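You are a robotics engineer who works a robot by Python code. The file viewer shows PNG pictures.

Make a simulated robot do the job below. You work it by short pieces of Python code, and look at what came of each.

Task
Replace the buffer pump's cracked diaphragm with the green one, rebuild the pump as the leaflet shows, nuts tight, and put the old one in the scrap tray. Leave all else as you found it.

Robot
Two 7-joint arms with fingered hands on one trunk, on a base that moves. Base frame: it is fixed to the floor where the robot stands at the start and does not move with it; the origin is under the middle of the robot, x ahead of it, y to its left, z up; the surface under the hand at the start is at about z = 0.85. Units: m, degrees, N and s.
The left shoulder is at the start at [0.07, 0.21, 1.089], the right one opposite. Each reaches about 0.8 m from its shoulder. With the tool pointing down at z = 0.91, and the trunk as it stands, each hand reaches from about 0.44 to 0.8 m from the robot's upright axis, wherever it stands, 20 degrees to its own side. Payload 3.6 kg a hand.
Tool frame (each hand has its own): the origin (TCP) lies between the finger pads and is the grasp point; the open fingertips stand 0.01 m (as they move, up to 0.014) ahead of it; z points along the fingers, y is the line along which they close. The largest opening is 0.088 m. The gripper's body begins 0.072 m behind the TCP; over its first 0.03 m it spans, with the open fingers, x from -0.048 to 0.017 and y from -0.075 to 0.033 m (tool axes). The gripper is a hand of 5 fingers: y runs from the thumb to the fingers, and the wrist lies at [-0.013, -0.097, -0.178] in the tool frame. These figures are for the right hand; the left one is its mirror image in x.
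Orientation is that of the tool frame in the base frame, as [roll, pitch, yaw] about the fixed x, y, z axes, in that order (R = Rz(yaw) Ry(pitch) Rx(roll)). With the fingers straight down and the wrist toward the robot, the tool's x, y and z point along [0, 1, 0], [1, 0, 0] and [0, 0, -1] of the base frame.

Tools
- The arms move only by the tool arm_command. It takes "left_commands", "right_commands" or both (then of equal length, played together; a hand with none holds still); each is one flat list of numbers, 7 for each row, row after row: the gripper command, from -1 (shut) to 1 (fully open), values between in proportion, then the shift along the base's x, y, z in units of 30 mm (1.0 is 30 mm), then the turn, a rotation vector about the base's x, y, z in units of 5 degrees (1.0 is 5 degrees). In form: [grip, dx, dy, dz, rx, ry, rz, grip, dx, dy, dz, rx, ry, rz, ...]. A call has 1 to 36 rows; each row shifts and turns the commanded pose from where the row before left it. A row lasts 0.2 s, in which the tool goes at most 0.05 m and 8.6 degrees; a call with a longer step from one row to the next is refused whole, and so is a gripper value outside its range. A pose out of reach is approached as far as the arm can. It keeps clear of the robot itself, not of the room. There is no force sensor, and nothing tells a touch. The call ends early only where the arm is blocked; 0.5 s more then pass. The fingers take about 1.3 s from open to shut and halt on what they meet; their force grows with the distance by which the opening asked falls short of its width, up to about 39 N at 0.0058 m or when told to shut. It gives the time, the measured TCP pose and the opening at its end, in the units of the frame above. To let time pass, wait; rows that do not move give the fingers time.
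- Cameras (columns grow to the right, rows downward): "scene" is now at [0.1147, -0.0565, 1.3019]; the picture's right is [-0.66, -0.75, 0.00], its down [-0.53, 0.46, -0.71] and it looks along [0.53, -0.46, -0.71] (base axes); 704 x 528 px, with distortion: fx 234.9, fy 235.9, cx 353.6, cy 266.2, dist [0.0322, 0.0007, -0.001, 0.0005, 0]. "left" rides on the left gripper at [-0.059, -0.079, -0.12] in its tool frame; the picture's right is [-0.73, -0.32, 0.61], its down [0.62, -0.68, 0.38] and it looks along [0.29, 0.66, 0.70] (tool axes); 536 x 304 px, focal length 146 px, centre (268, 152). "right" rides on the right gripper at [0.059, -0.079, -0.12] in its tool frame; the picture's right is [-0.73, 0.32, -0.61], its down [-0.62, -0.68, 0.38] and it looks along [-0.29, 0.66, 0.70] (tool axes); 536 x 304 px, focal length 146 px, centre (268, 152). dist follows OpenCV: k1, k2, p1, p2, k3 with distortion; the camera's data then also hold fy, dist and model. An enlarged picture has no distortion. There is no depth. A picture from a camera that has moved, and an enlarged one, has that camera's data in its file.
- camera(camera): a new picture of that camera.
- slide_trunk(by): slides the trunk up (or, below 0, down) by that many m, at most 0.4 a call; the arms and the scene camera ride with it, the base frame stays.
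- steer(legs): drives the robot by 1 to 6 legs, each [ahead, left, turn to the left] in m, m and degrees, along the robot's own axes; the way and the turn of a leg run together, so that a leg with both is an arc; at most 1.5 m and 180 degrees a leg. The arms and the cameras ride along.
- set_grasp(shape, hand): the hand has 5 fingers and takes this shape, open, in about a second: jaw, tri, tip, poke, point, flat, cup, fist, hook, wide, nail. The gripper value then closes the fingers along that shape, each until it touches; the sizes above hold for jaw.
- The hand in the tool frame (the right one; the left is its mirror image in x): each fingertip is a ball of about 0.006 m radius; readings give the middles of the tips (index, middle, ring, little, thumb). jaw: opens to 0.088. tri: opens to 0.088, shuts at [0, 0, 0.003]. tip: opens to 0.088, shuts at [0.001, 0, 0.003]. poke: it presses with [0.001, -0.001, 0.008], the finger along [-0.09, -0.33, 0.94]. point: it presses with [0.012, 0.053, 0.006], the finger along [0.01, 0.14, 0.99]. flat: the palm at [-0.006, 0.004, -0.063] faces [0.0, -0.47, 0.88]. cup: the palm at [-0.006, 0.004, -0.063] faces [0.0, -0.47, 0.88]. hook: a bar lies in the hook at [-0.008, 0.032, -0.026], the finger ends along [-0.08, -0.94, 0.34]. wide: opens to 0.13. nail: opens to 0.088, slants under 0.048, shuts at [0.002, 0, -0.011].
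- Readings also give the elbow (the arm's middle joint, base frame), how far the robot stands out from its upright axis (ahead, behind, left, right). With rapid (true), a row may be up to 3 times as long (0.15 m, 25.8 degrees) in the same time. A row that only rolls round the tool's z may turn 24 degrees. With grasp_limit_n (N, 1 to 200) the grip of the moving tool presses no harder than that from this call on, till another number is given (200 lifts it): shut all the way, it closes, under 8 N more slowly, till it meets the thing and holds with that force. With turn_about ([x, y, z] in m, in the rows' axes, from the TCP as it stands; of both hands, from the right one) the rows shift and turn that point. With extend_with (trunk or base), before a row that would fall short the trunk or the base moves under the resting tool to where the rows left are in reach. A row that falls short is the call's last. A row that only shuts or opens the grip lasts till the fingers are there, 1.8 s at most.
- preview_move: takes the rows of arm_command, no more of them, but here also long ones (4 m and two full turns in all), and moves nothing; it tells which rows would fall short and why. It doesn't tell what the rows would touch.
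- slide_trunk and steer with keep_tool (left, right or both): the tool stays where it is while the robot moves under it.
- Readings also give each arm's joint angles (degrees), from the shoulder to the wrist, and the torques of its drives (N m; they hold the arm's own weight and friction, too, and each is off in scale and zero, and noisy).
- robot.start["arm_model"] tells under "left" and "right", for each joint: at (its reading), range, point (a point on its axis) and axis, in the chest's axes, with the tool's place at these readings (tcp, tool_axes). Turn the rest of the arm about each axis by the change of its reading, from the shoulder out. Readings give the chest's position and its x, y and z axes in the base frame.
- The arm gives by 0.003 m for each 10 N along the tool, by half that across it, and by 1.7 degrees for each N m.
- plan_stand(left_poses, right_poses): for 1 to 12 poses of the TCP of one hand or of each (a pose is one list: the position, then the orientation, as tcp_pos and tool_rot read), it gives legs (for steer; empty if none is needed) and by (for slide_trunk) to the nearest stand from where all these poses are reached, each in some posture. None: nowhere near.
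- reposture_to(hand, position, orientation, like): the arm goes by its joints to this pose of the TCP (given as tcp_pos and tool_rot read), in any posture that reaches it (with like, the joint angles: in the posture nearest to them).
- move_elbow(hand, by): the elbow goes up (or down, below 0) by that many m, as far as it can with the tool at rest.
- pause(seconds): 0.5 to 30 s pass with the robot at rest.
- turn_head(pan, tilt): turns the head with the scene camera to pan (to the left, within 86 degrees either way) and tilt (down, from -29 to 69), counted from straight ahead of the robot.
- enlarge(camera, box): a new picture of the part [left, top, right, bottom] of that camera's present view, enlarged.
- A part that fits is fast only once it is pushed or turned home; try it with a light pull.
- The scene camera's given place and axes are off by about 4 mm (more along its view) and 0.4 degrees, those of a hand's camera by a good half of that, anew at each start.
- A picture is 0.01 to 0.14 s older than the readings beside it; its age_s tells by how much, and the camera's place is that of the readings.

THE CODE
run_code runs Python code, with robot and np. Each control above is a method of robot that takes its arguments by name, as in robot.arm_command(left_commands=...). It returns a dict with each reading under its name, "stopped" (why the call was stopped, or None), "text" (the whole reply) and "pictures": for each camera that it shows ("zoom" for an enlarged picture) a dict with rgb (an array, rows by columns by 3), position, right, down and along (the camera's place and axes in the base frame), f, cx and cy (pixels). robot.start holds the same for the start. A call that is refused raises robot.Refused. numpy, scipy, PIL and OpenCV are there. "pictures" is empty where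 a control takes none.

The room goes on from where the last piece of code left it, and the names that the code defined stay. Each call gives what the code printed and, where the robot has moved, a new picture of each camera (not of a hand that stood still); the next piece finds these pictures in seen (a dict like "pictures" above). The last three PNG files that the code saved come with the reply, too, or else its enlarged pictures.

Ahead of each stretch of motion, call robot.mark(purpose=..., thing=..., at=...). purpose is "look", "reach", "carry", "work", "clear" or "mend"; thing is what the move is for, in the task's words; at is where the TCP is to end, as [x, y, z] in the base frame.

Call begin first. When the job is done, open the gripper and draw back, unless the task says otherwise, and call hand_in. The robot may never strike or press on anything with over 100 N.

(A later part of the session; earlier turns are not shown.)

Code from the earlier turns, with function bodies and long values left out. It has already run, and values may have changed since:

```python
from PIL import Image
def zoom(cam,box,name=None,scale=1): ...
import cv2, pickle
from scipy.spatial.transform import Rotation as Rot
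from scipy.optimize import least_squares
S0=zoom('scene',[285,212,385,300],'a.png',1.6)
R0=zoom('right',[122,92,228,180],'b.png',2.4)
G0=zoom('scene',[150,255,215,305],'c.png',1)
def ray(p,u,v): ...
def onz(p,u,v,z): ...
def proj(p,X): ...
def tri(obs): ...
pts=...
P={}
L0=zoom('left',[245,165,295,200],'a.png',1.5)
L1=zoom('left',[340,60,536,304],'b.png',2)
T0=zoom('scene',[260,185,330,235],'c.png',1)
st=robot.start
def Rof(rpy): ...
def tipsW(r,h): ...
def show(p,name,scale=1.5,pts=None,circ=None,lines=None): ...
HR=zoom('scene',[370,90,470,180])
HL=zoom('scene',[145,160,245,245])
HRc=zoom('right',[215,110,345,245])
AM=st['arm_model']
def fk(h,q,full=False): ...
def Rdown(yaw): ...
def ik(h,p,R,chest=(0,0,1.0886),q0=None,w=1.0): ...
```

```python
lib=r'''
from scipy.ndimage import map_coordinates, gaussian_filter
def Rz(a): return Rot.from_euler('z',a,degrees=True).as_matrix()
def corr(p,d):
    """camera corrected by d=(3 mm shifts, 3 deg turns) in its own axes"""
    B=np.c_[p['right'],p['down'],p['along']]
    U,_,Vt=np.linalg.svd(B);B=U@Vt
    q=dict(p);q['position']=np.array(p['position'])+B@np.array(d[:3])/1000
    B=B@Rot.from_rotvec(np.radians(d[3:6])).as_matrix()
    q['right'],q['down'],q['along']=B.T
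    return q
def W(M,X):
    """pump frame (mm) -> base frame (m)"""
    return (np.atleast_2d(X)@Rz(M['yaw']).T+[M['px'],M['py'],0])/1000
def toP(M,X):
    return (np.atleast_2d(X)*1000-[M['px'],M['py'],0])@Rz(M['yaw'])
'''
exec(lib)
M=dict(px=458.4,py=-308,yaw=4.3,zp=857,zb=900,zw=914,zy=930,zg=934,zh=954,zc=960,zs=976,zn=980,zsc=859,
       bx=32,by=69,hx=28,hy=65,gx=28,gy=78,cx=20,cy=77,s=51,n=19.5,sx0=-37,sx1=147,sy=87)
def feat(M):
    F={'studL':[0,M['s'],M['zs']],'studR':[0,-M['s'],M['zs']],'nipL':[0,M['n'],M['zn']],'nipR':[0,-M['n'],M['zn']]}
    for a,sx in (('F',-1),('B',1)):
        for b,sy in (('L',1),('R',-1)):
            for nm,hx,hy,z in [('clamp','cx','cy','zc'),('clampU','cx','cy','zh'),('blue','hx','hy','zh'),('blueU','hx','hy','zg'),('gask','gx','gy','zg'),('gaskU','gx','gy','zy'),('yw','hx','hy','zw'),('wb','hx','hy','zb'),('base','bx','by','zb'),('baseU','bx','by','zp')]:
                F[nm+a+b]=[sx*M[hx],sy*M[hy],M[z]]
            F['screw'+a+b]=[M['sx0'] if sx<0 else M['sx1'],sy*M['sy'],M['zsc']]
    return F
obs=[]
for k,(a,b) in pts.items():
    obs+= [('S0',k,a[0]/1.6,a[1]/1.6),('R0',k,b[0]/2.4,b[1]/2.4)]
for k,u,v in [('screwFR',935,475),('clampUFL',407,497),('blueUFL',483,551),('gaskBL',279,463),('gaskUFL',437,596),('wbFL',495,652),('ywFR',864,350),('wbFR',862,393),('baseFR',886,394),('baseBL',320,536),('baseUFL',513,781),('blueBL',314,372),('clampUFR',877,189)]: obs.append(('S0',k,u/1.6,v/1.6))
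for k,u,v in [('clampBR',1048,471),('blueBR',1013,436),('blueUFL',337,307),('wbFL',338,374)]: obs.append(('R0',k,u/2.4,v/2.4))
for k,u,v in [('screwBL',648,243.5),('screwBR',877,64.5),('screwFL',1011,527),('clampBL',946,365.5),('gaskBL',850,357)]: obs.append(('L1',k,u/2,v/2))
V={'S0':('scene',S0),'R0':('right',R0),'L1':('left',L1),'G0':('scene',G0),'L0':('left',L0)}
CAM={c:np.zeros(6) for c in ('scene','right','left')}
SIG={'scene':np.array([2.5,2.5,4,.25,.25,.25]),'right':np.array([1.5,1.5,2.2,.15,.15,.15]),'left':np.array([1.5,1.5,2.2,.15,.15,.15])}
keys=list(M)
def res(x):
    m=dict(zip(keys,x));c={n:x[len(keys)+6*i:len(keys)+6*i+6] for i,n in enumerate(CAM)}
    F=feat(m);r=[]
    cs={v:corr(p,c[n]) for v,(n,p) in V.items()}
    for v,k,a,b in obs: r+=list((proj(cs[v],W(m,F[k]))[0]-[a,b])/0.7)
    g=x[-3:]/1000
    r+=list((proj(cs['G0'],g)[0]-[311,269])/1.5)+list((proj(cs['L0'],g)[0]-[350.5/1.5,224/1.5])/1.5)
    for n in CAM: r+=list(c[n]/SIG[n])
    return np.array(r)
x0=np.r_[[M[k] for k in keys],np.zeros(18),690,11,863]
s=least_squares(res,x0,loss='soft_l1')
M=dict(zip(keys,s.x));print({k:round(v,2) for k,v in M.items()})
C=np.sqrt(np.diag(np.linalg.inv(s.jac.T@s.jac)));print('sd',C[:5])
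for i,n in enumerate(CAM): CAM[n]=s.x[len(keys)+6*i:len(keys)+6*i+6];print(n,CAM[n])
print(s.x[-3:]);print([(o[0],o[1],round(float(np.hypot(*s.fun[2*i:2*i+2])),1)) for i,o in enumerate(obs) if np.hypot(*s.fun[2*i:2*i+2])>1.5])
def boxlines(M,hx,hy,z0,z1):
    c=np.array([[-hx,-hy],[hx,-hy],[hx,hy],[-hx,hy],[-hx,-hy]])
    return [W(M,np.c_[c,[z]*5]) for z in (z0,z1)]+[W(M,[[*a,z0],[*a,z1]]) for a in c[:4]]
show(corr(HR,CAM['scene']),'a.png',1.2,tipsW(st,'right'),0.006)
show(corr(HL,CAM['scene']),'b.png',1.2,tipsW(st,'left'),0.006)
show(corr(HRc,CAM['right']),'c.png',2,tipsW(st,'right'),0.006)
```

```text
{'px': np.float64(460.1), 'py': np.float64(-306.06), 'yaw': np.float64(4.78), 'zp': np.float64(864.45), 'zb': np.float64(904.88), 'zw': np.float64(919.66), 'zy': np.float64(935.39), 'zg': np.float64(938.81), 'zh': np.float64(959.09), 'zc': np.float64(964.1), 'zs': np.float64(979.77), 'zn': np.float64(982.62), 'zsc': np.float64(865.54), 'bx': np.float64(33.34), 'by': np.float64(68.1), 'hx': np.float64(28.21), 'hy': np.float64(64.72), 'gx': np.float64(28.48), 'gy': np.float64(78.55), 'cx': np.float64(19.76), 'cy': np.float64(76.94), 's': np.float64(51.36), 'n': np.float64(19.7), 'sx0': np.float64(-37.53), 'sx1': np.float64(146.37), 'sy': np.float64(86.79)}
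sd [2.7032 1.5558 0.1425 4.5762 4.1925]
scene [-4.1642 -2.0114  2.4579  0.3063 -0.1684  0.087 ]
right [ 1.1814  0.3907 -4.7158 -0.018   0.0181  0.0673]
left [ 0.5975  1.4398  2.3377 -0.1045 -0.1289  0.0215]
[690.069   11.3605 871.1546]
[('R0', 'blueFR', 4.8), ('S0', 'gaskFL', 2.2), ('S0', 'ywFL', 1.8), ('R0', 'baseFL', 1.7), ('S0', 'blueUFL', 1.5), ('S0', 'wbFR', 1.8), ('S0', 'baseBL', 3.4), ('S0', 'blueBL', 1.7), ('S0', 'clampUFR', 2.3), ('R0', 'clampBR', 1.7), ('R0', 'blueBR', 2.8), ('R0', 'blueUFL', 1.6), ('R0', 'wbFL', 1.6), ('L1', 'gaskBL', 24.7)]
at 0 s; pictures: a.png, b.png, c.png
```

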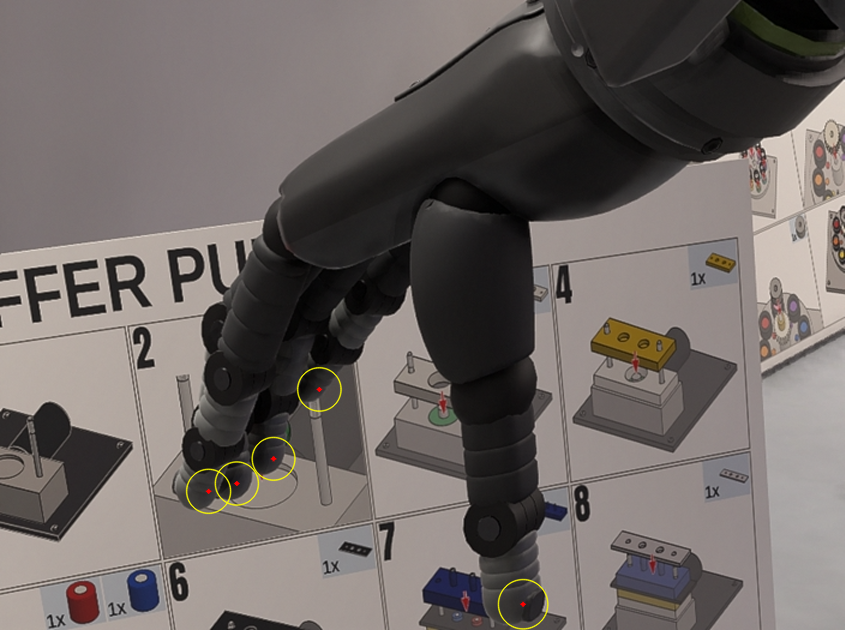

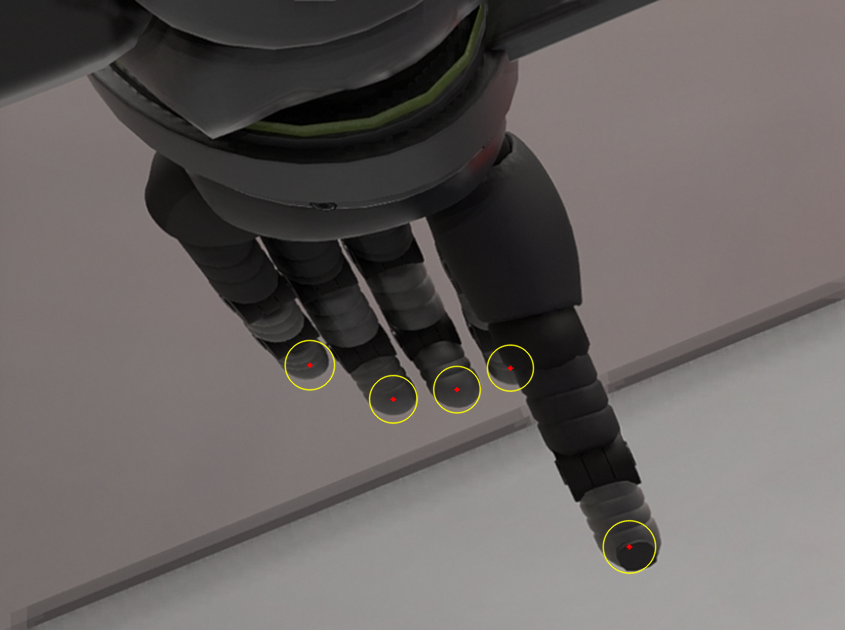

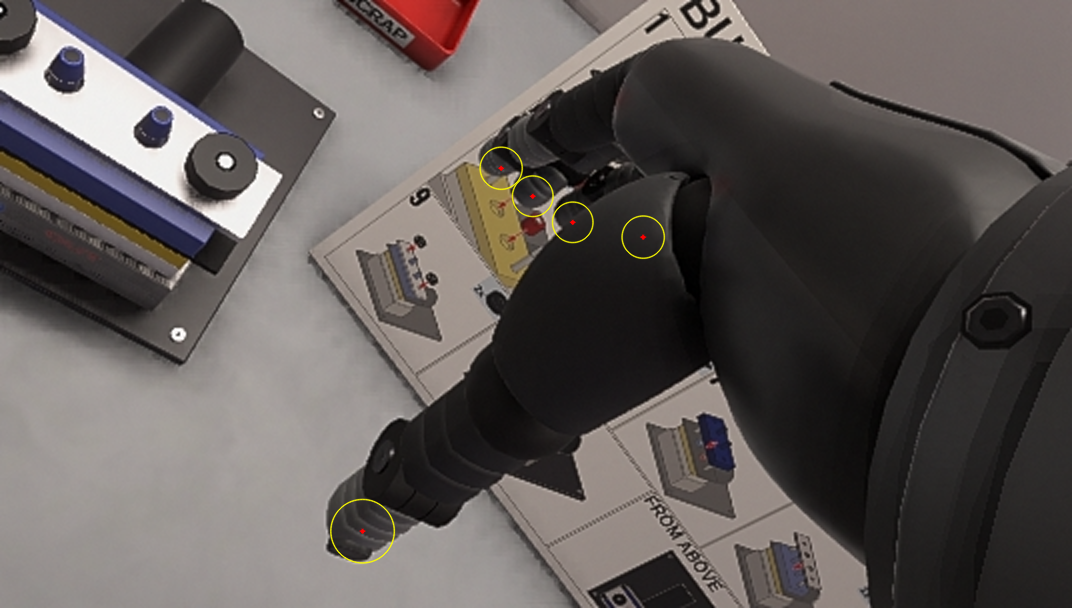

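```python
lib2=r'''
CMD={h:dict(p=np.array(st[h+'_tcp_pos']),R=Rof(st[h+'_tool_rot']),g=1.0) for h in ('left','right')}
LAST=st; LOG=[]
def gw(w): return float(np.clip(w/0.088*2-1,-1,1))
def seg(s,p=None,R=None,g=None,n=None,v=0.03,w=7.0,ease=True,via=None):
    """rows from state s to the pose; s is updated"""
    p=s['p'].copy() if p is None else np.array(p,float); R=s['R'] if R is None else R; g=s['g'] if g is None else g
    rv=Rot.from_matrix(R@s['R'].T).as_rotvec()
    ctrl=[s['p']]+[np.array(a,float) for a in (via or [])]+[p]
    def bez(t):
        c=list(ctrl)
        while len(c)>1: c=[a*(1-t)+b*t for a,b in zip(c[:-1],c[1:])]
        return c[0]
    tt=np.linspace(0,1,200);cp=np.array([bez(t) for t in tt]);cl=np.r_[0,np.cumsum(np.linalg.norm(np.diff(cp,axis=0),axis=1))];L=cl[-1]
    k=1.3 if ease else 1
    if n is None: n=max(1,int(np.ceil(k*max(L/v,np.degrees(np.linalg.norm(rv))/w)-1e-6)))
    t=np.arange(n+1)/n
    if ease: t=0.4*t+0.6*(3*t**2-2*t**3)
    ps=[bez(np.interp(a*L,cl,tt)) if L>1e-9 else p for a in t]; ps[0]=s['p']; ps[-1]=p
    rows=[[s['g']+(g-s['g'])*(i+1)/n,*((ps[i+1]-ps[i])/0.03),*(np.degrees(rv)*(t[i+1]-t[i])/5)] for i in range(n)]
    s.update(p=p,R=R,g=g)
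    return rows
def state(h='right'): return {k:(v.copy() if hasattr(v,'copy') else v) for k,v in CMD[h].items()}
def flat(rows): return [float(x) for r in rows for x in r]
def rep(r,h='right'):
    p=np.array(r[h+'_tcp_pos']);e=np.degrees(Rot.from_matrix(Rof(r[h+'_tool_rot'])@CMD[h]['R'].T).as_rotvec())
    print(f"t={r['time']} {h} p={p} err={((p-CMD[h]['p'])*1000).round(1)} rot={r[h+'_tool_rot']} rerr={e.round(2)} w={r[h+'_grip_width']} q={np.round(r[h+'_joint angles']).astype(int)} stop={r['stopped']}")
def run(rows,s,lrows=None,ls=None,quiet=False,**kw):
    global LAST
    a={}
    if lrows is not None:
        n=max(len(rows),len(lrows))
        rows=rows+[[rows[-1][0]]+[0]*6]*(n-len(rows)); lrows=lrows+[[lrows[-1][0]]+[0]*6]*(n-len(lrows))
        a['left_commands']=flat(lrows)
    r=robot.arm_command(right_commands=flat(rows),**a,**kw)
    CMD['right']={k:(v.copy() if hasattr(v,'copy') else v) for k,v in s.items()}
    if ls is not None: CMD['left']=ls
    LAST=r;LOG.append({k:v for k,v in r.items() if k!='pictures'})
    if not quiet: rep(r)
    if r['stopped']: print(r['text']); raise RuntimeError('stopped')
    return r
def preview(rows): print(robot.preview_move(right_commands=flat(rows))['text'])
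'''
exec(lib2)
F=feat(M)
nR=W(M,F['studR'])[0];nL=W(M,F['studL'])[0];print(nR,nL)
s=state();rows=seg(s,[nR[0],nR[1],1.025],Rdown(38),gw(0.056))
ls=state('left');lrows=seg(ls,[0.47,0.24,1.07],Rdown(70),1.0,v=0.036)
print(len(rows),len(lrows))
print(robot.preview_move(right_commands=flat(rows))['text']);print(robot.preview_move(left_commands=flat(lrows))['text'])
s2=dict(s);rr=rows+seg(s2,[nR[0],nR[1],0.976])+seg(s2,R=Rdown(145),w=20);preview(rr)
```

```text
[ 0.4644 -0.3572  0.9798] [ 0.4558 -0.2549  0.9798]
10 13
every row is in reach
right fingertips at the last pose, as now bent (base frame): [[0.497, -0.392, 1.024], [0.487, -0.401, 1.023], [0.476, -0.41, 1.026], [0.464, -0.416, 1.042], [0.432, -0.317, 1.025]]
every row is in reach
left fingertips at the last pose, as now bent (base frame): [[0.513, 0.22, 1.069], [0.519, 0.233, 1.068], [0.523, 0.246, 1.071], [0.526, 0.259, 1.087], [0.422, 0.259, 1.069]]
every row is in reach
right fingertips at the last pose, as now bent (base frame): [[0.487, -0.313, 0.975], [0.499, -0.32, 0.974], [0.51, -0.328, 0.977], [0.52, -0.338, 0.993], [0.434, -0.397, 0.976]]
at 0 s; pictures: scene
```

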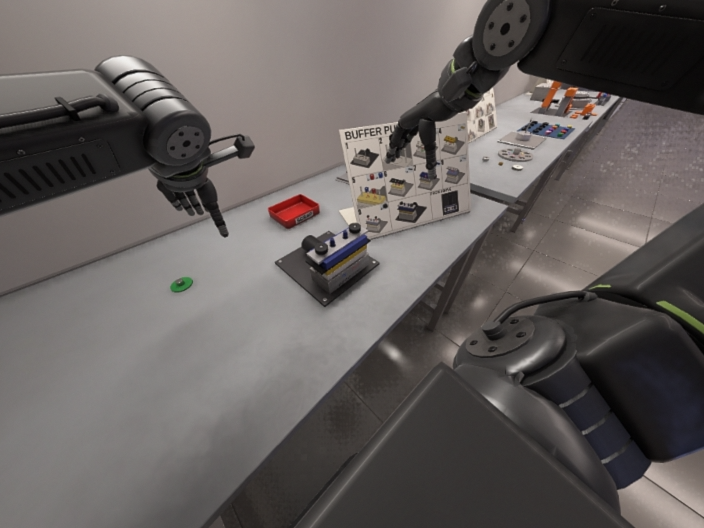

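```python
robot.mark(purpose='reach',thing='right nut',at=[float(nR[0]),float(nR[1]),0.972])
r=robot.set_grasp(shape='tri',hand='right');rep(r);print(r['right_fingertips'])
r=run(rows,s,lrows,ls);rep(r,'left');print(r['right_fingertips']);print(r['text'])
```

```text
t=0.9 right p=[ 0.3808 -0.4222  1.1233] err=[-0.3  0.2  0.2] rot=[-179.9, -0.1, 89.9] rerr=[0.1 0.1 0. ] w=0.0866 q=[ 35 124 -15 114 117 -63  14] stop=None
[[0.0071, 0.0489, 0.002], [-0.0076, 0.0502, 0.0032], [-0.0208, -0.0054, -0.0418], [-0.0317, -0.0069, -0.047], [-0.0004, -0.0501, 0.0014]]
t=3.1 right p=[ 0.4429 -0.3754  1.0512] err=[-21.5 -18.2  26.2] rot=[-179.5, 0.0, 52.0] rerr=[ 0.35  0.35 14.  ] w=0.0247 q=[  1 134   4 122  93 -60  81] stop=stopped in row 9 (left hand): the arm was blocked; the commanded pose is now the measured one
time: 3.1
left_tcp_pos: [0.5096, 0.0753, 1.0632]
left_tool_rot: [179.9, -0.2, 79.3]
left_grip_width: 0.0877
left_shape: jaw
left_fingertips: [[-0.0045, 0.0488, 0.0019], [0.009, 0.0497, 0.0032], [0.023, 0.0494, 0.0001], [0.0354, 0.0478, -0.0154], [0.0002, -0.0499, 0.0015]]
left_joint angles: [131.1, 35.9, -111.0, 110.7, 88.5, -65.3, 65.4]
left_joint torques: [10.27, 0.86, 5.18, -3.34, -0.44, 0.35, 0.16]
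left_elbow: [0.2752, 0.3688, 1.2551]
right_tcp_pos: [0.4429, -0.3754, 1.0512]
right_tool_rot: [-179.5, 0.0, 52.0]
right_grip_width: 0.0247
right_shape: tri
right_fingertips: [[0.0059, 0.0131, 0.001], [-0.0071, 0.0143, -0.0016], [-0.0204, -0.0061, -0.0481], [-0.0307, -0.0056, -0.0555], [0.0036, 0.007, -0.0085]]
right_joint angles: [1.1, 134.4, 3.8, 122.3, 92.9, -60.1, 80.7]
right_joint torques: [4.13, 11.54, 3.21, -4.17, -0.26, 0.13, -0.08]
right_elbow: [0.0941, -0.4299, 1.3053]
left joints allow a turn about the tool's z of: [100.0, -80.0]
right joints allow a turn about the tool's z of: [40.0, -120.0]
trunk travel left (down, up): [-0.626, 0.314]
robot x, y, heading: [0.0003, 0.0006, -0.1]
stands out: [0.575, 0.267, 0.434, 0.51]
chest position: [0.0034, -0.004, 1.0893]
chest axes: [[1.0, -0.0001, -0.0024], [0.0001, 1.0, 0.0035], [0.0024, -0.0035, 1.0]]
head pan, tilt: [-41.1, 44.8]
stopped in row 9 (left hand): the arm was blocked; the commanded pose is now the measured one
Traceback (most recent call last):
  File "code9", line 3, in <module>
    r=run(rows,s,lrows,ls);rep(r,'left');print(r['right_fingertips']);print(r['text'])
RuntimeError: stopped
at 3 s; pictures: scene, right, left
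```

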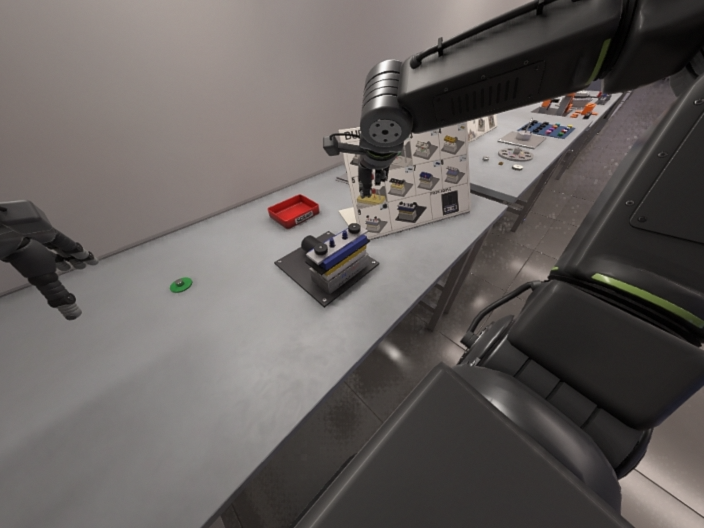

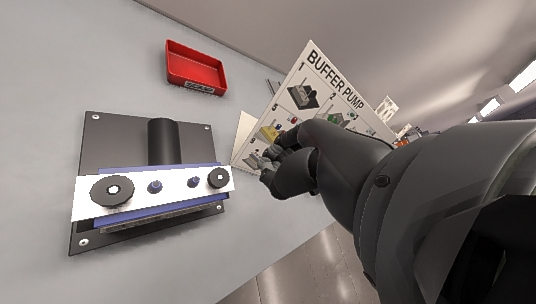

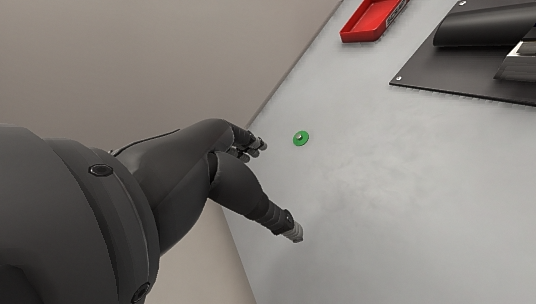

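```python
print(np.array(rows).round(2));print(np.array(lrows).round(2))
r=robot.camera(camera='right');print(r['text']);print(r.keys())
p=zoom('right',[215,110,345,245]);show(p,'a.png',2)
p=zoom('scene',[330,125,420,215]);show(p,'b.png',1.3)
p=zoom('right',[290,60,400,160]);show(p,'c.png',2)
```

```text
[[ 0.93  0.16  0.12 -0.19 -0.   -0.   -0.59]
 [ 0.85  0.24  0.19 -0.28 -0.   -0.   -0.89]
 [ 0.78  0.3   0.23 -0.35 -0.   -0.   -1.11]
 [ 0.71  0.34  0.26 -0.4  -0.   -0.   -1.26]
 [ 0.64  0.36  0.28 -0.42 -0.   -0.   -1.34]
 [ 0.56  0.36  0.28 -0.42 -0.   -0.   -1.34]
 [ 0.49  0.34  0.26 -0.4  -0.   -0.   -1.26]
 [ 0.42  0.3   0.23 -0.35 -0.   -0.   -1.11]
 [ 0.35  0.24  0.19 -0.28 -0.   -0.   -0.89]
 [ 0.27  0.16  0.12 -0.19 -0.   -0.   -0.59]]
[[ 1.   -0.12  0.47  0.02 -0.   -0.   -0.16]
 [ 1.   -0.18  0.67  0.02 -0.   -0.   -0.24]
 [ 1.   -0.22  0.84  0.03 -0.   -0.   -0.29]
 [ 1.   -0.25  0.97  0.03 -0.   -0.   -0.34]
 [ 1.   -0.28  1.07  0.04 -0.   -0.   -0.37]
 [ 1.   -0.29  1.12  0.04 -0.   -0.   -0.39]
 [ 1.   -0.3   1.14  0.04 -0.   -0.   -0.4 ]
 [ 1.   -0.29  1.12  0.04 -0.   -0.   -0.39]
 [ 1.   -0.28  1.07  0.04 -0.   -0.   -0.37]
 [ 1.   -0.25  0.97  0.03 -0.   -0.   -0.34]
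 [ 1.   -0.22  0.84  0.03 -0.   -0.   -0.29]
 [ 1.   -0.18  0.67  0.02 -0.   -0.   -0.24]
 [ 1.   -0.12  0.47  0.02 -0.   -0.   -0.16]]
taken
dict_keys(['stopped', 'text', 'taken', 'pictures'])
at 4 s; pictures: a.png, b.png, c.png
```

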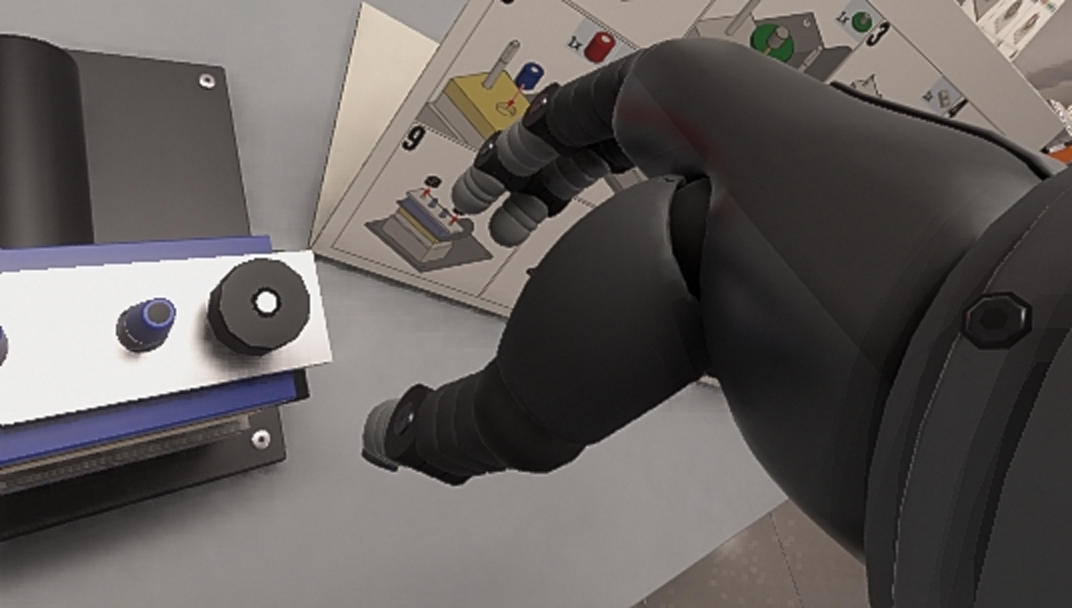

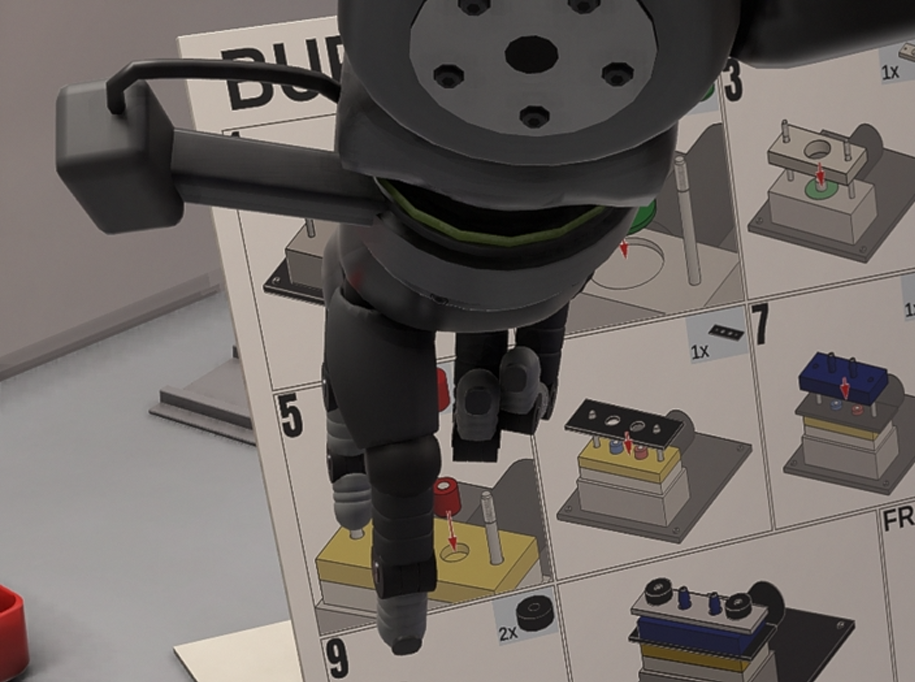

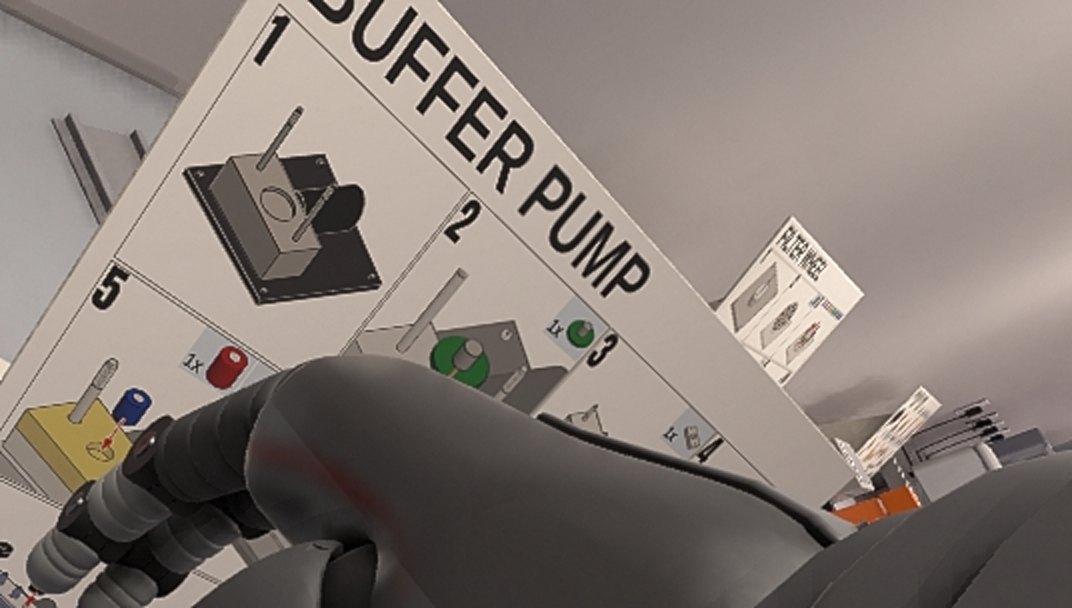

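```python
r=robot.pause(seconds=0.5);print(r['text']);LAST=r
for h in ('left','right'): CMD[h].update(p=np.array(r[h+'_tcp_pos']),R=Rof(r[h+'_tool_rot']))
R1a=zoom('right',[66,160,160,240]);R1b=zoom('right',[140,150,240,225]);R1c=zoom('right',[60,100,240,262])
R1t=zoom('right',[245,130,320,230]);r1read=r
show(R1a,'a.png',2.2);show(R1b,'b.png',2.2);show(R1c,'c.png',2.5)
```

```text
time: 4.2
left_tcp_pos: [0.5098, 0.0755, 1.0629]
left_tool_rot: [179.9, -0.2, 79.3]
left_grip_width: 0.0877
left_shape: jaw
left_fingertips: [[-0.0045, 0.0488, 0.0019], [0.009, 0.0497, 0.0032], [0.023, 0.0494, 0.0001], [0.0354, 0.0478, -0.0154], [0.0002, -0.0499, 0.0015]]
left_joint angles: [131.0, 35.9, -111.0, 110.5, 88.5, -65.3, 65.4]
left_joint torques: [9.53, 0.8, 5.36, -3.15, -0.34, 0.32, 0.18]
left_elbow: [0.2752, 0.3688, 1.2551]
right_tcp_pos: [0.4431, -0.3751, 1.0511]
right_tool_rot: [-179.5, 0.1, 52.1]
right_grip_width: 0.06
right_shape: tri
right_fingertips: [[0.0067, 0.0357, 0.0034], [-0.0067, 0.0352, 0.0035], [-0.0209, -0.0064, -0.046], [-0.0299, -0.0069, -0.052], [0.0003, -0.0363, 0.0033]]
right_joint angles: [1.0, 134.5, 3.8, 122.2, 92.9, -60.0, 80.6]
right_joint torques: [4.54, 10.88, 3.14, -3.89, -0.3, 0.1, -0.07]
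right_elbow: [0.0921, -0.4276, 1.3072]
trunk travel left (down, up): [-0.626, 0.314]
robot x, y, heading: [0.0003, 0.0007, -0.1]
stands out: [0.576, 0.267, 0.434, 0.509]
chest position: [0.0032, -0.0038, 1.0893]
chest axes: [[1.0, 0.0, -0.0022], [0.0, 1.0, 0.0034], [0.0022, -0.0034, 1.0]]
head pan, tilt: [-41.1, 44.8]
at 4 s; pictures: scene, right, a.png, b.png, c.png
```

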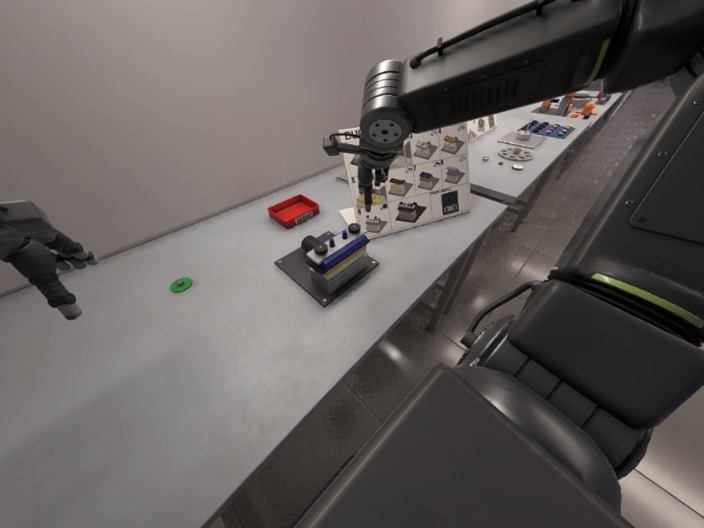

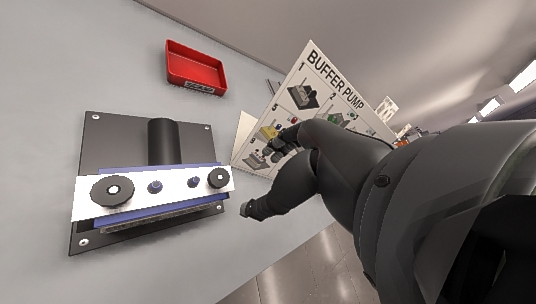

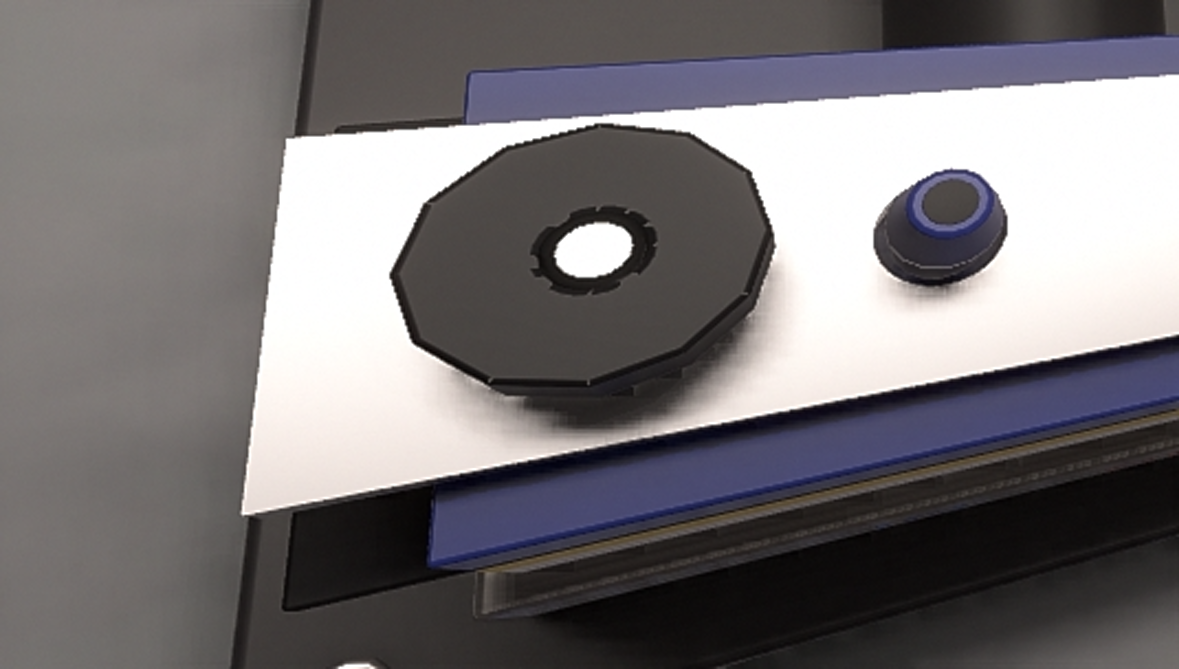

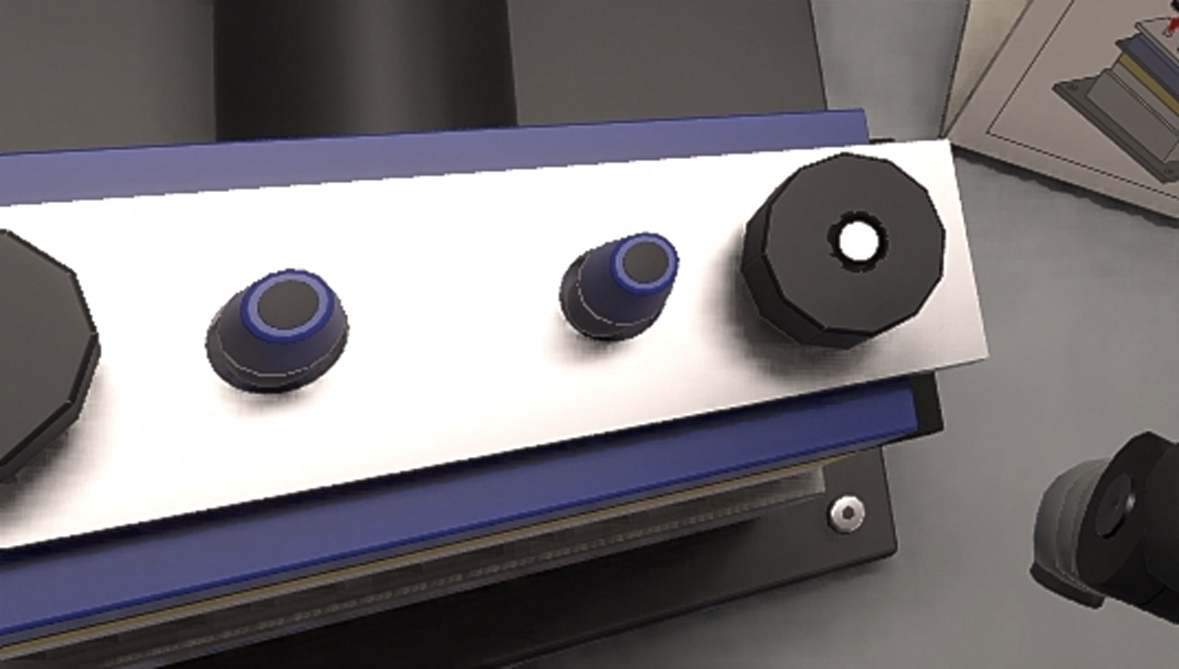

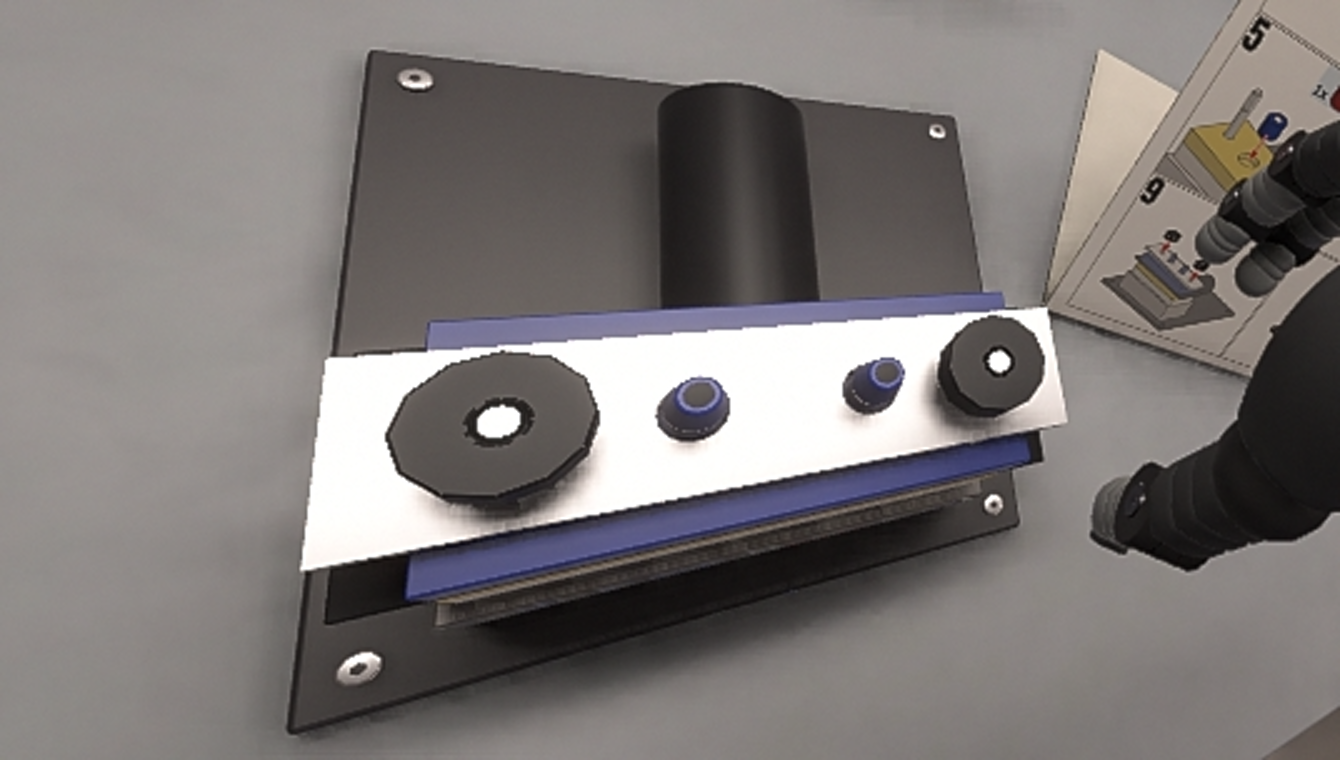

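```python
obs=[o for o in obs if (o[0],o[1]) not in [('L1','gaskBL'),('R0','blueFR'),('S0','baseBL')]]
for k,u,v in [('studL',594,249),('nipL',949,202),('clampBL',286,138.5),('clampFL',242,516),('blueBL',468,72),('blueFL',428,564),('gaskFL',283,608)]: obs.append(('R1a',k,u/2.2,v/2.2))
for k,u,v in [('studR',858.5,241.5),('nipR',646,263),('nipL',289,303.5),('clampBR',949,139.5),('clampFR',989,356),('blueBR',864,108.5),('blueFR',917,428),('gaskFR',944,428),('screwFR',847,513)]: obs.append(('R1b',k,u/2.2,v/2.2))
for k,u,v in [('screwBL',415,78.5),('screwBR',937.5,130.5),('screwFL',359,668)]: obs.append(('R1c',k,u/2.5,v/2.5))
V.update(R1a=('right',R1a),R1b=('right',R1b),R1c=('right',R1c))
GRP={'S0':'s0','G0':'s0','R0':'r0','L0':'l0','L1':'l0','R1a':'r1','R1b':'r1','R1c':'r1'}
def BA():
    global M,VN,GREEN
    groups=sorted(set(GRP.values()));nk=len(keys)
    def unpack(x):
        m=dict(zip(keys,x));c={n:x[nk+6*i:nk+6*i+6] for i,n in enumerate(CAM)}
        vn={g:x[nk+18+6*i:nk+24+6*i] for i,g in enumerate(groups)};return m,c,vn
    def res(x):
        m,c,vn=unpack(x);F=feat(m);r=[]
        cs={v:corr(p,c[n]+vn[GRP[v]]) for v,(n,p) in V.items()}
        for v,k,a,b in obs: r+=list((proj(cs[v],W(m,F[k]))[0]-[a,b])/0.7)
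        g=x[-3:]/1000
        r+=list((proj(cs['G0'],g)[0]-[311,269])/1.5)+list((proj(cs['L0'],g)[0]-[350.5/1.5,224/1.5])/1.5)
        r=np.array(r);r=r/np.sqrt(np.sqrt(1+(r/2)**2));r=list(r)
        for n in CAM: r+=list(c[n]/SIG[n])
        for g in groups: r+=list(vn[g]/np.array([.3,.3,.3,.06,.06,.06]))
        return np.array(r)
    x0=np.r_[[M[k] for k in keys],np.concatenate(list(CAM.values())),np.zeros(6*len(groups)),690,11,868]
    s=least_squares(res,x0)
    M,c,VN=unpack(s.x);CAM.update(c);GREEN=s.x[-3:]
    print({k:round(float(v),2) for k,v in M.items()})
    C=np.sqrt(np.diag(np.linalg.inv(s.jac.T@s.jac)));print('sd',C[:12])
    for n in CAM: print(n,CAM[n])
    print(VN,GREEN);print([(o[0],o[1],round(float(np.hypot(*s.fun[2*i:2*i+2])),1)) for i,o in enumerate(obs) if np.hypot(*s.fun[2*i:2*i+2])>1.7])
BA()
show(corr(R1t,CAM['right']),'a.png',2.2,tipsW(r1read,'right'),0.006)
p=zoom('scene',[335,155,400,220]);show(corr(p,CAM['scene']),'b.png',1.2,tipsW(r1read,'right'),0.006)
p=zoom('scene',[335,215,375,245]);show(corr(p,CAM['scene']),'c.png',1.2)
```

```text
{'px': 459.97, 'py': -307.21, 'yaw': 4.68, 'zp': 862.98, 'zb': 903.79, 'zw': 918.37, 'zy': 934.04, 'zg': 937.77, 'zh': 957.92, 'zc': 963.09, 'zs': 978.68, 'zn': 981.54, 'zsc': 863.95, 'bx': 33.52, 'by': 68.1, 'hx': 28.27, 'hy': 64.87, 'gx': 28.31, 'gy': 78.73, 'cx': 19.79, 'cy': 77.12, 's': 51.34, 'n': 19.77, 'sx0': -37.57, 'sx1': 146.62, 'sy': 86.91}
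sd [0.7587 0.7817 0.1099 1.8623 1.6688 1.6411 1.6013 1.5589 1.5032 1.4927 1.4632 1.4555]
scene [-3.7728 -2.1791  2.4138  0.2216 -0.0947  0.1095]
right [ 1.6634  1.2317 -3.9562 -0.0403 -0.0388 -0.005 ]
left [ 1.3166  1.1903  2.7414 -0.0715 -0.0735  0.0262]
{'l0': array([ 0.0527,  0.0476,  0.051 , -0.0114, -0.0118,  0.0042]), 'r0': array([ 0.0949,  0.0148, -0.0407, -0.0216,  0.0262,  0.0289]), 'r1': array([-0.0284,  0.0345, -0.0328,  0.0151, -0.0324, -0.0297]), 's0': array([-0.0543, -0.0314,  0.0136,  0.0128, -0.0055,  0.0063])} [690.5246  10.6803 869.8609]
[('S0', 'gaskFR', 2.0), ('S0', 'ywFL', 1.8), ('S0', 'wbFR', 2.0), ('S0', 'clampUFR', 2.0), ('R0', 'clampBR', 1.7), ('R0', 'blueBR', 1.9)]
at 4 s; pictures: a.png, b.png, c.png
```

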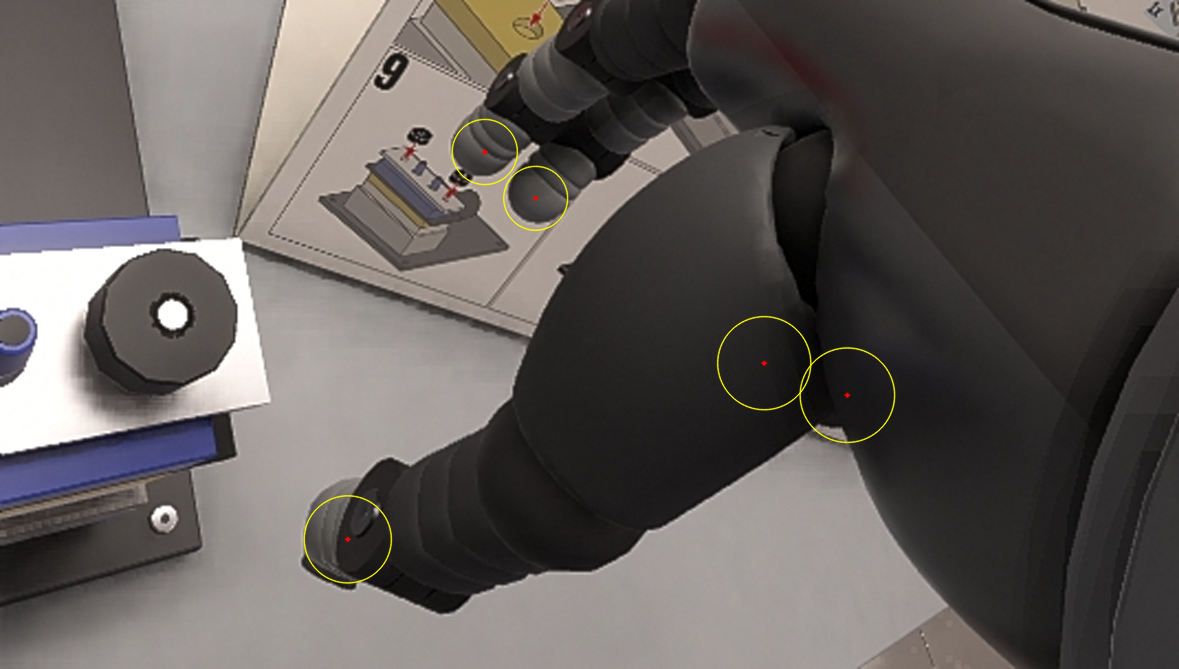

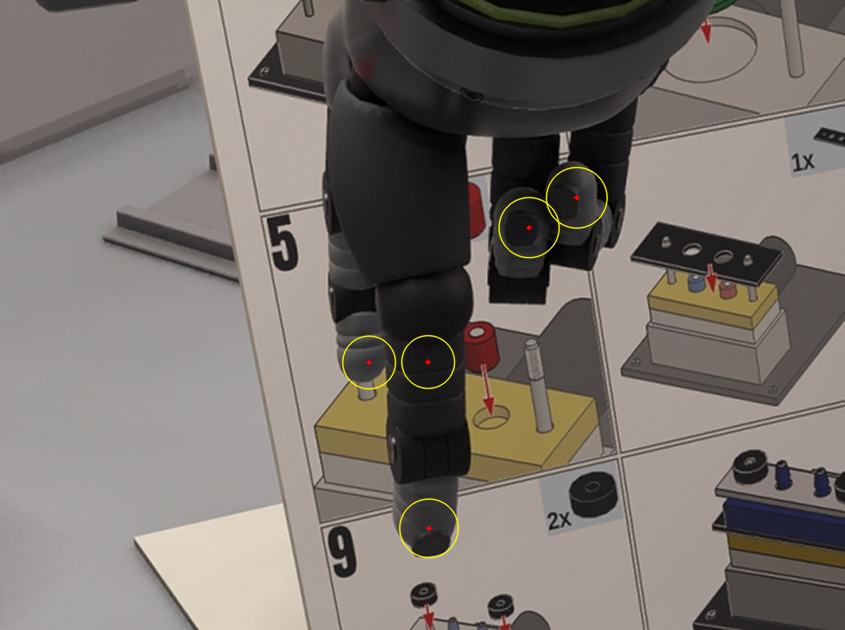

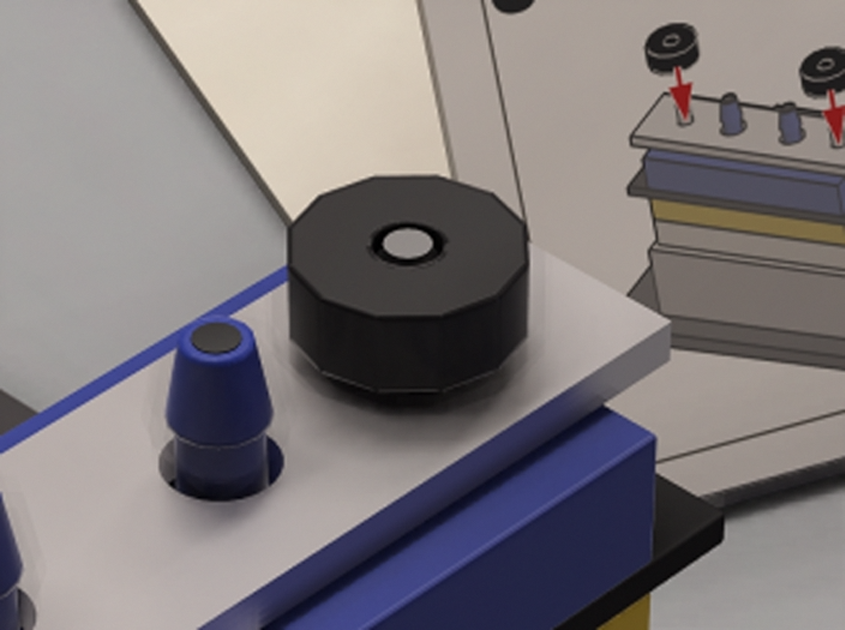

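```python
cs=corr(R1a,CAM['right']+VN['r1'])
for z in (0.978,):
    X=[toP(M,onz(cs,u/2.2,v/2.2,z))[0] for u,v in [(390,276),(423,204),(507,146),(603,124),(692,133),(751,173),(775,243),(746,294),(678,352),(590,383),(491,381),(413,340)]]
    X=np.array(X);c=X.mean(0);print(c,np.linalg.norm(X-c,axis=1),np.degrees(np.arctan2(*(X-c)[:,1::-1].T)))
F=feat(M);nR=W(M,F['studR'])[0];nL=W(M,F['studL'])[0];print(nR,nL)
s=state();s['g']=gw(0.044)
tgt=[nR[0],nR[1],0.977]
rows=seg(s,tgt,Rdown(34),via=[[nR[0],nR[1],1.04],[nR[0],nR[1],1.03]],n=9)
robot.mark(purpose='reach',thing='right nut',at=[float(a) for a in tgt])
r=run(rows,s);print(r['right_fingertips']);r2read=r
R2=zoom('right',[170,120,330,240]);show(corr(R2,CAM['right']),'a.png',2.2,np.r_[tipsW(r,'right')[[0,1,4]],W(M,[F[k] for k in ('studR','nipR','nipL','clampFR','clampBR')])])
p=zoom('scene',[325,200,385,250]);show(corr(p,CAM['scene']),'b.png',1.2,tipsW(r,'right'),0.006)
```

```text
[ -0.1344  51.2939 978.    ] [14.7703 14.881  14.8443 14.6957 14.8468 14.6677 15.0389 14.3775 14.3281 14.3397 14.3275 14.572 ] [  89.9073   60.4739   28.9857   -0.6165  -30.647   -60.5278  -96.157  -119.9157 -151.2508 -179.6175  149.9666  118.4341]
[ 0.4642 -0.3584  0.9787] [ 0.4558 -0.256   0.9787]
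t=7.0 right p=[ 0.4639 -0.3577  0.9799] err=[-0.3  0.7  2.9] rot=[-179.9, 0.1, 33.9] rerr=[ 0.03  0.14 -0.1 ] w=0.0435 q=[-20 137  14 122  84 -67 112] stop=None
[[0.0069, 0.0278, 0.0044], [-0.0067, 0.0274, 0.0039], [-0.0209, -0.0064, -0.046], [-0.0299, -0.0069, -0.052], [0.0001, -0.0297, 0.0016]]
at 7 s; pictures: scene, right, a.png, b.png
```

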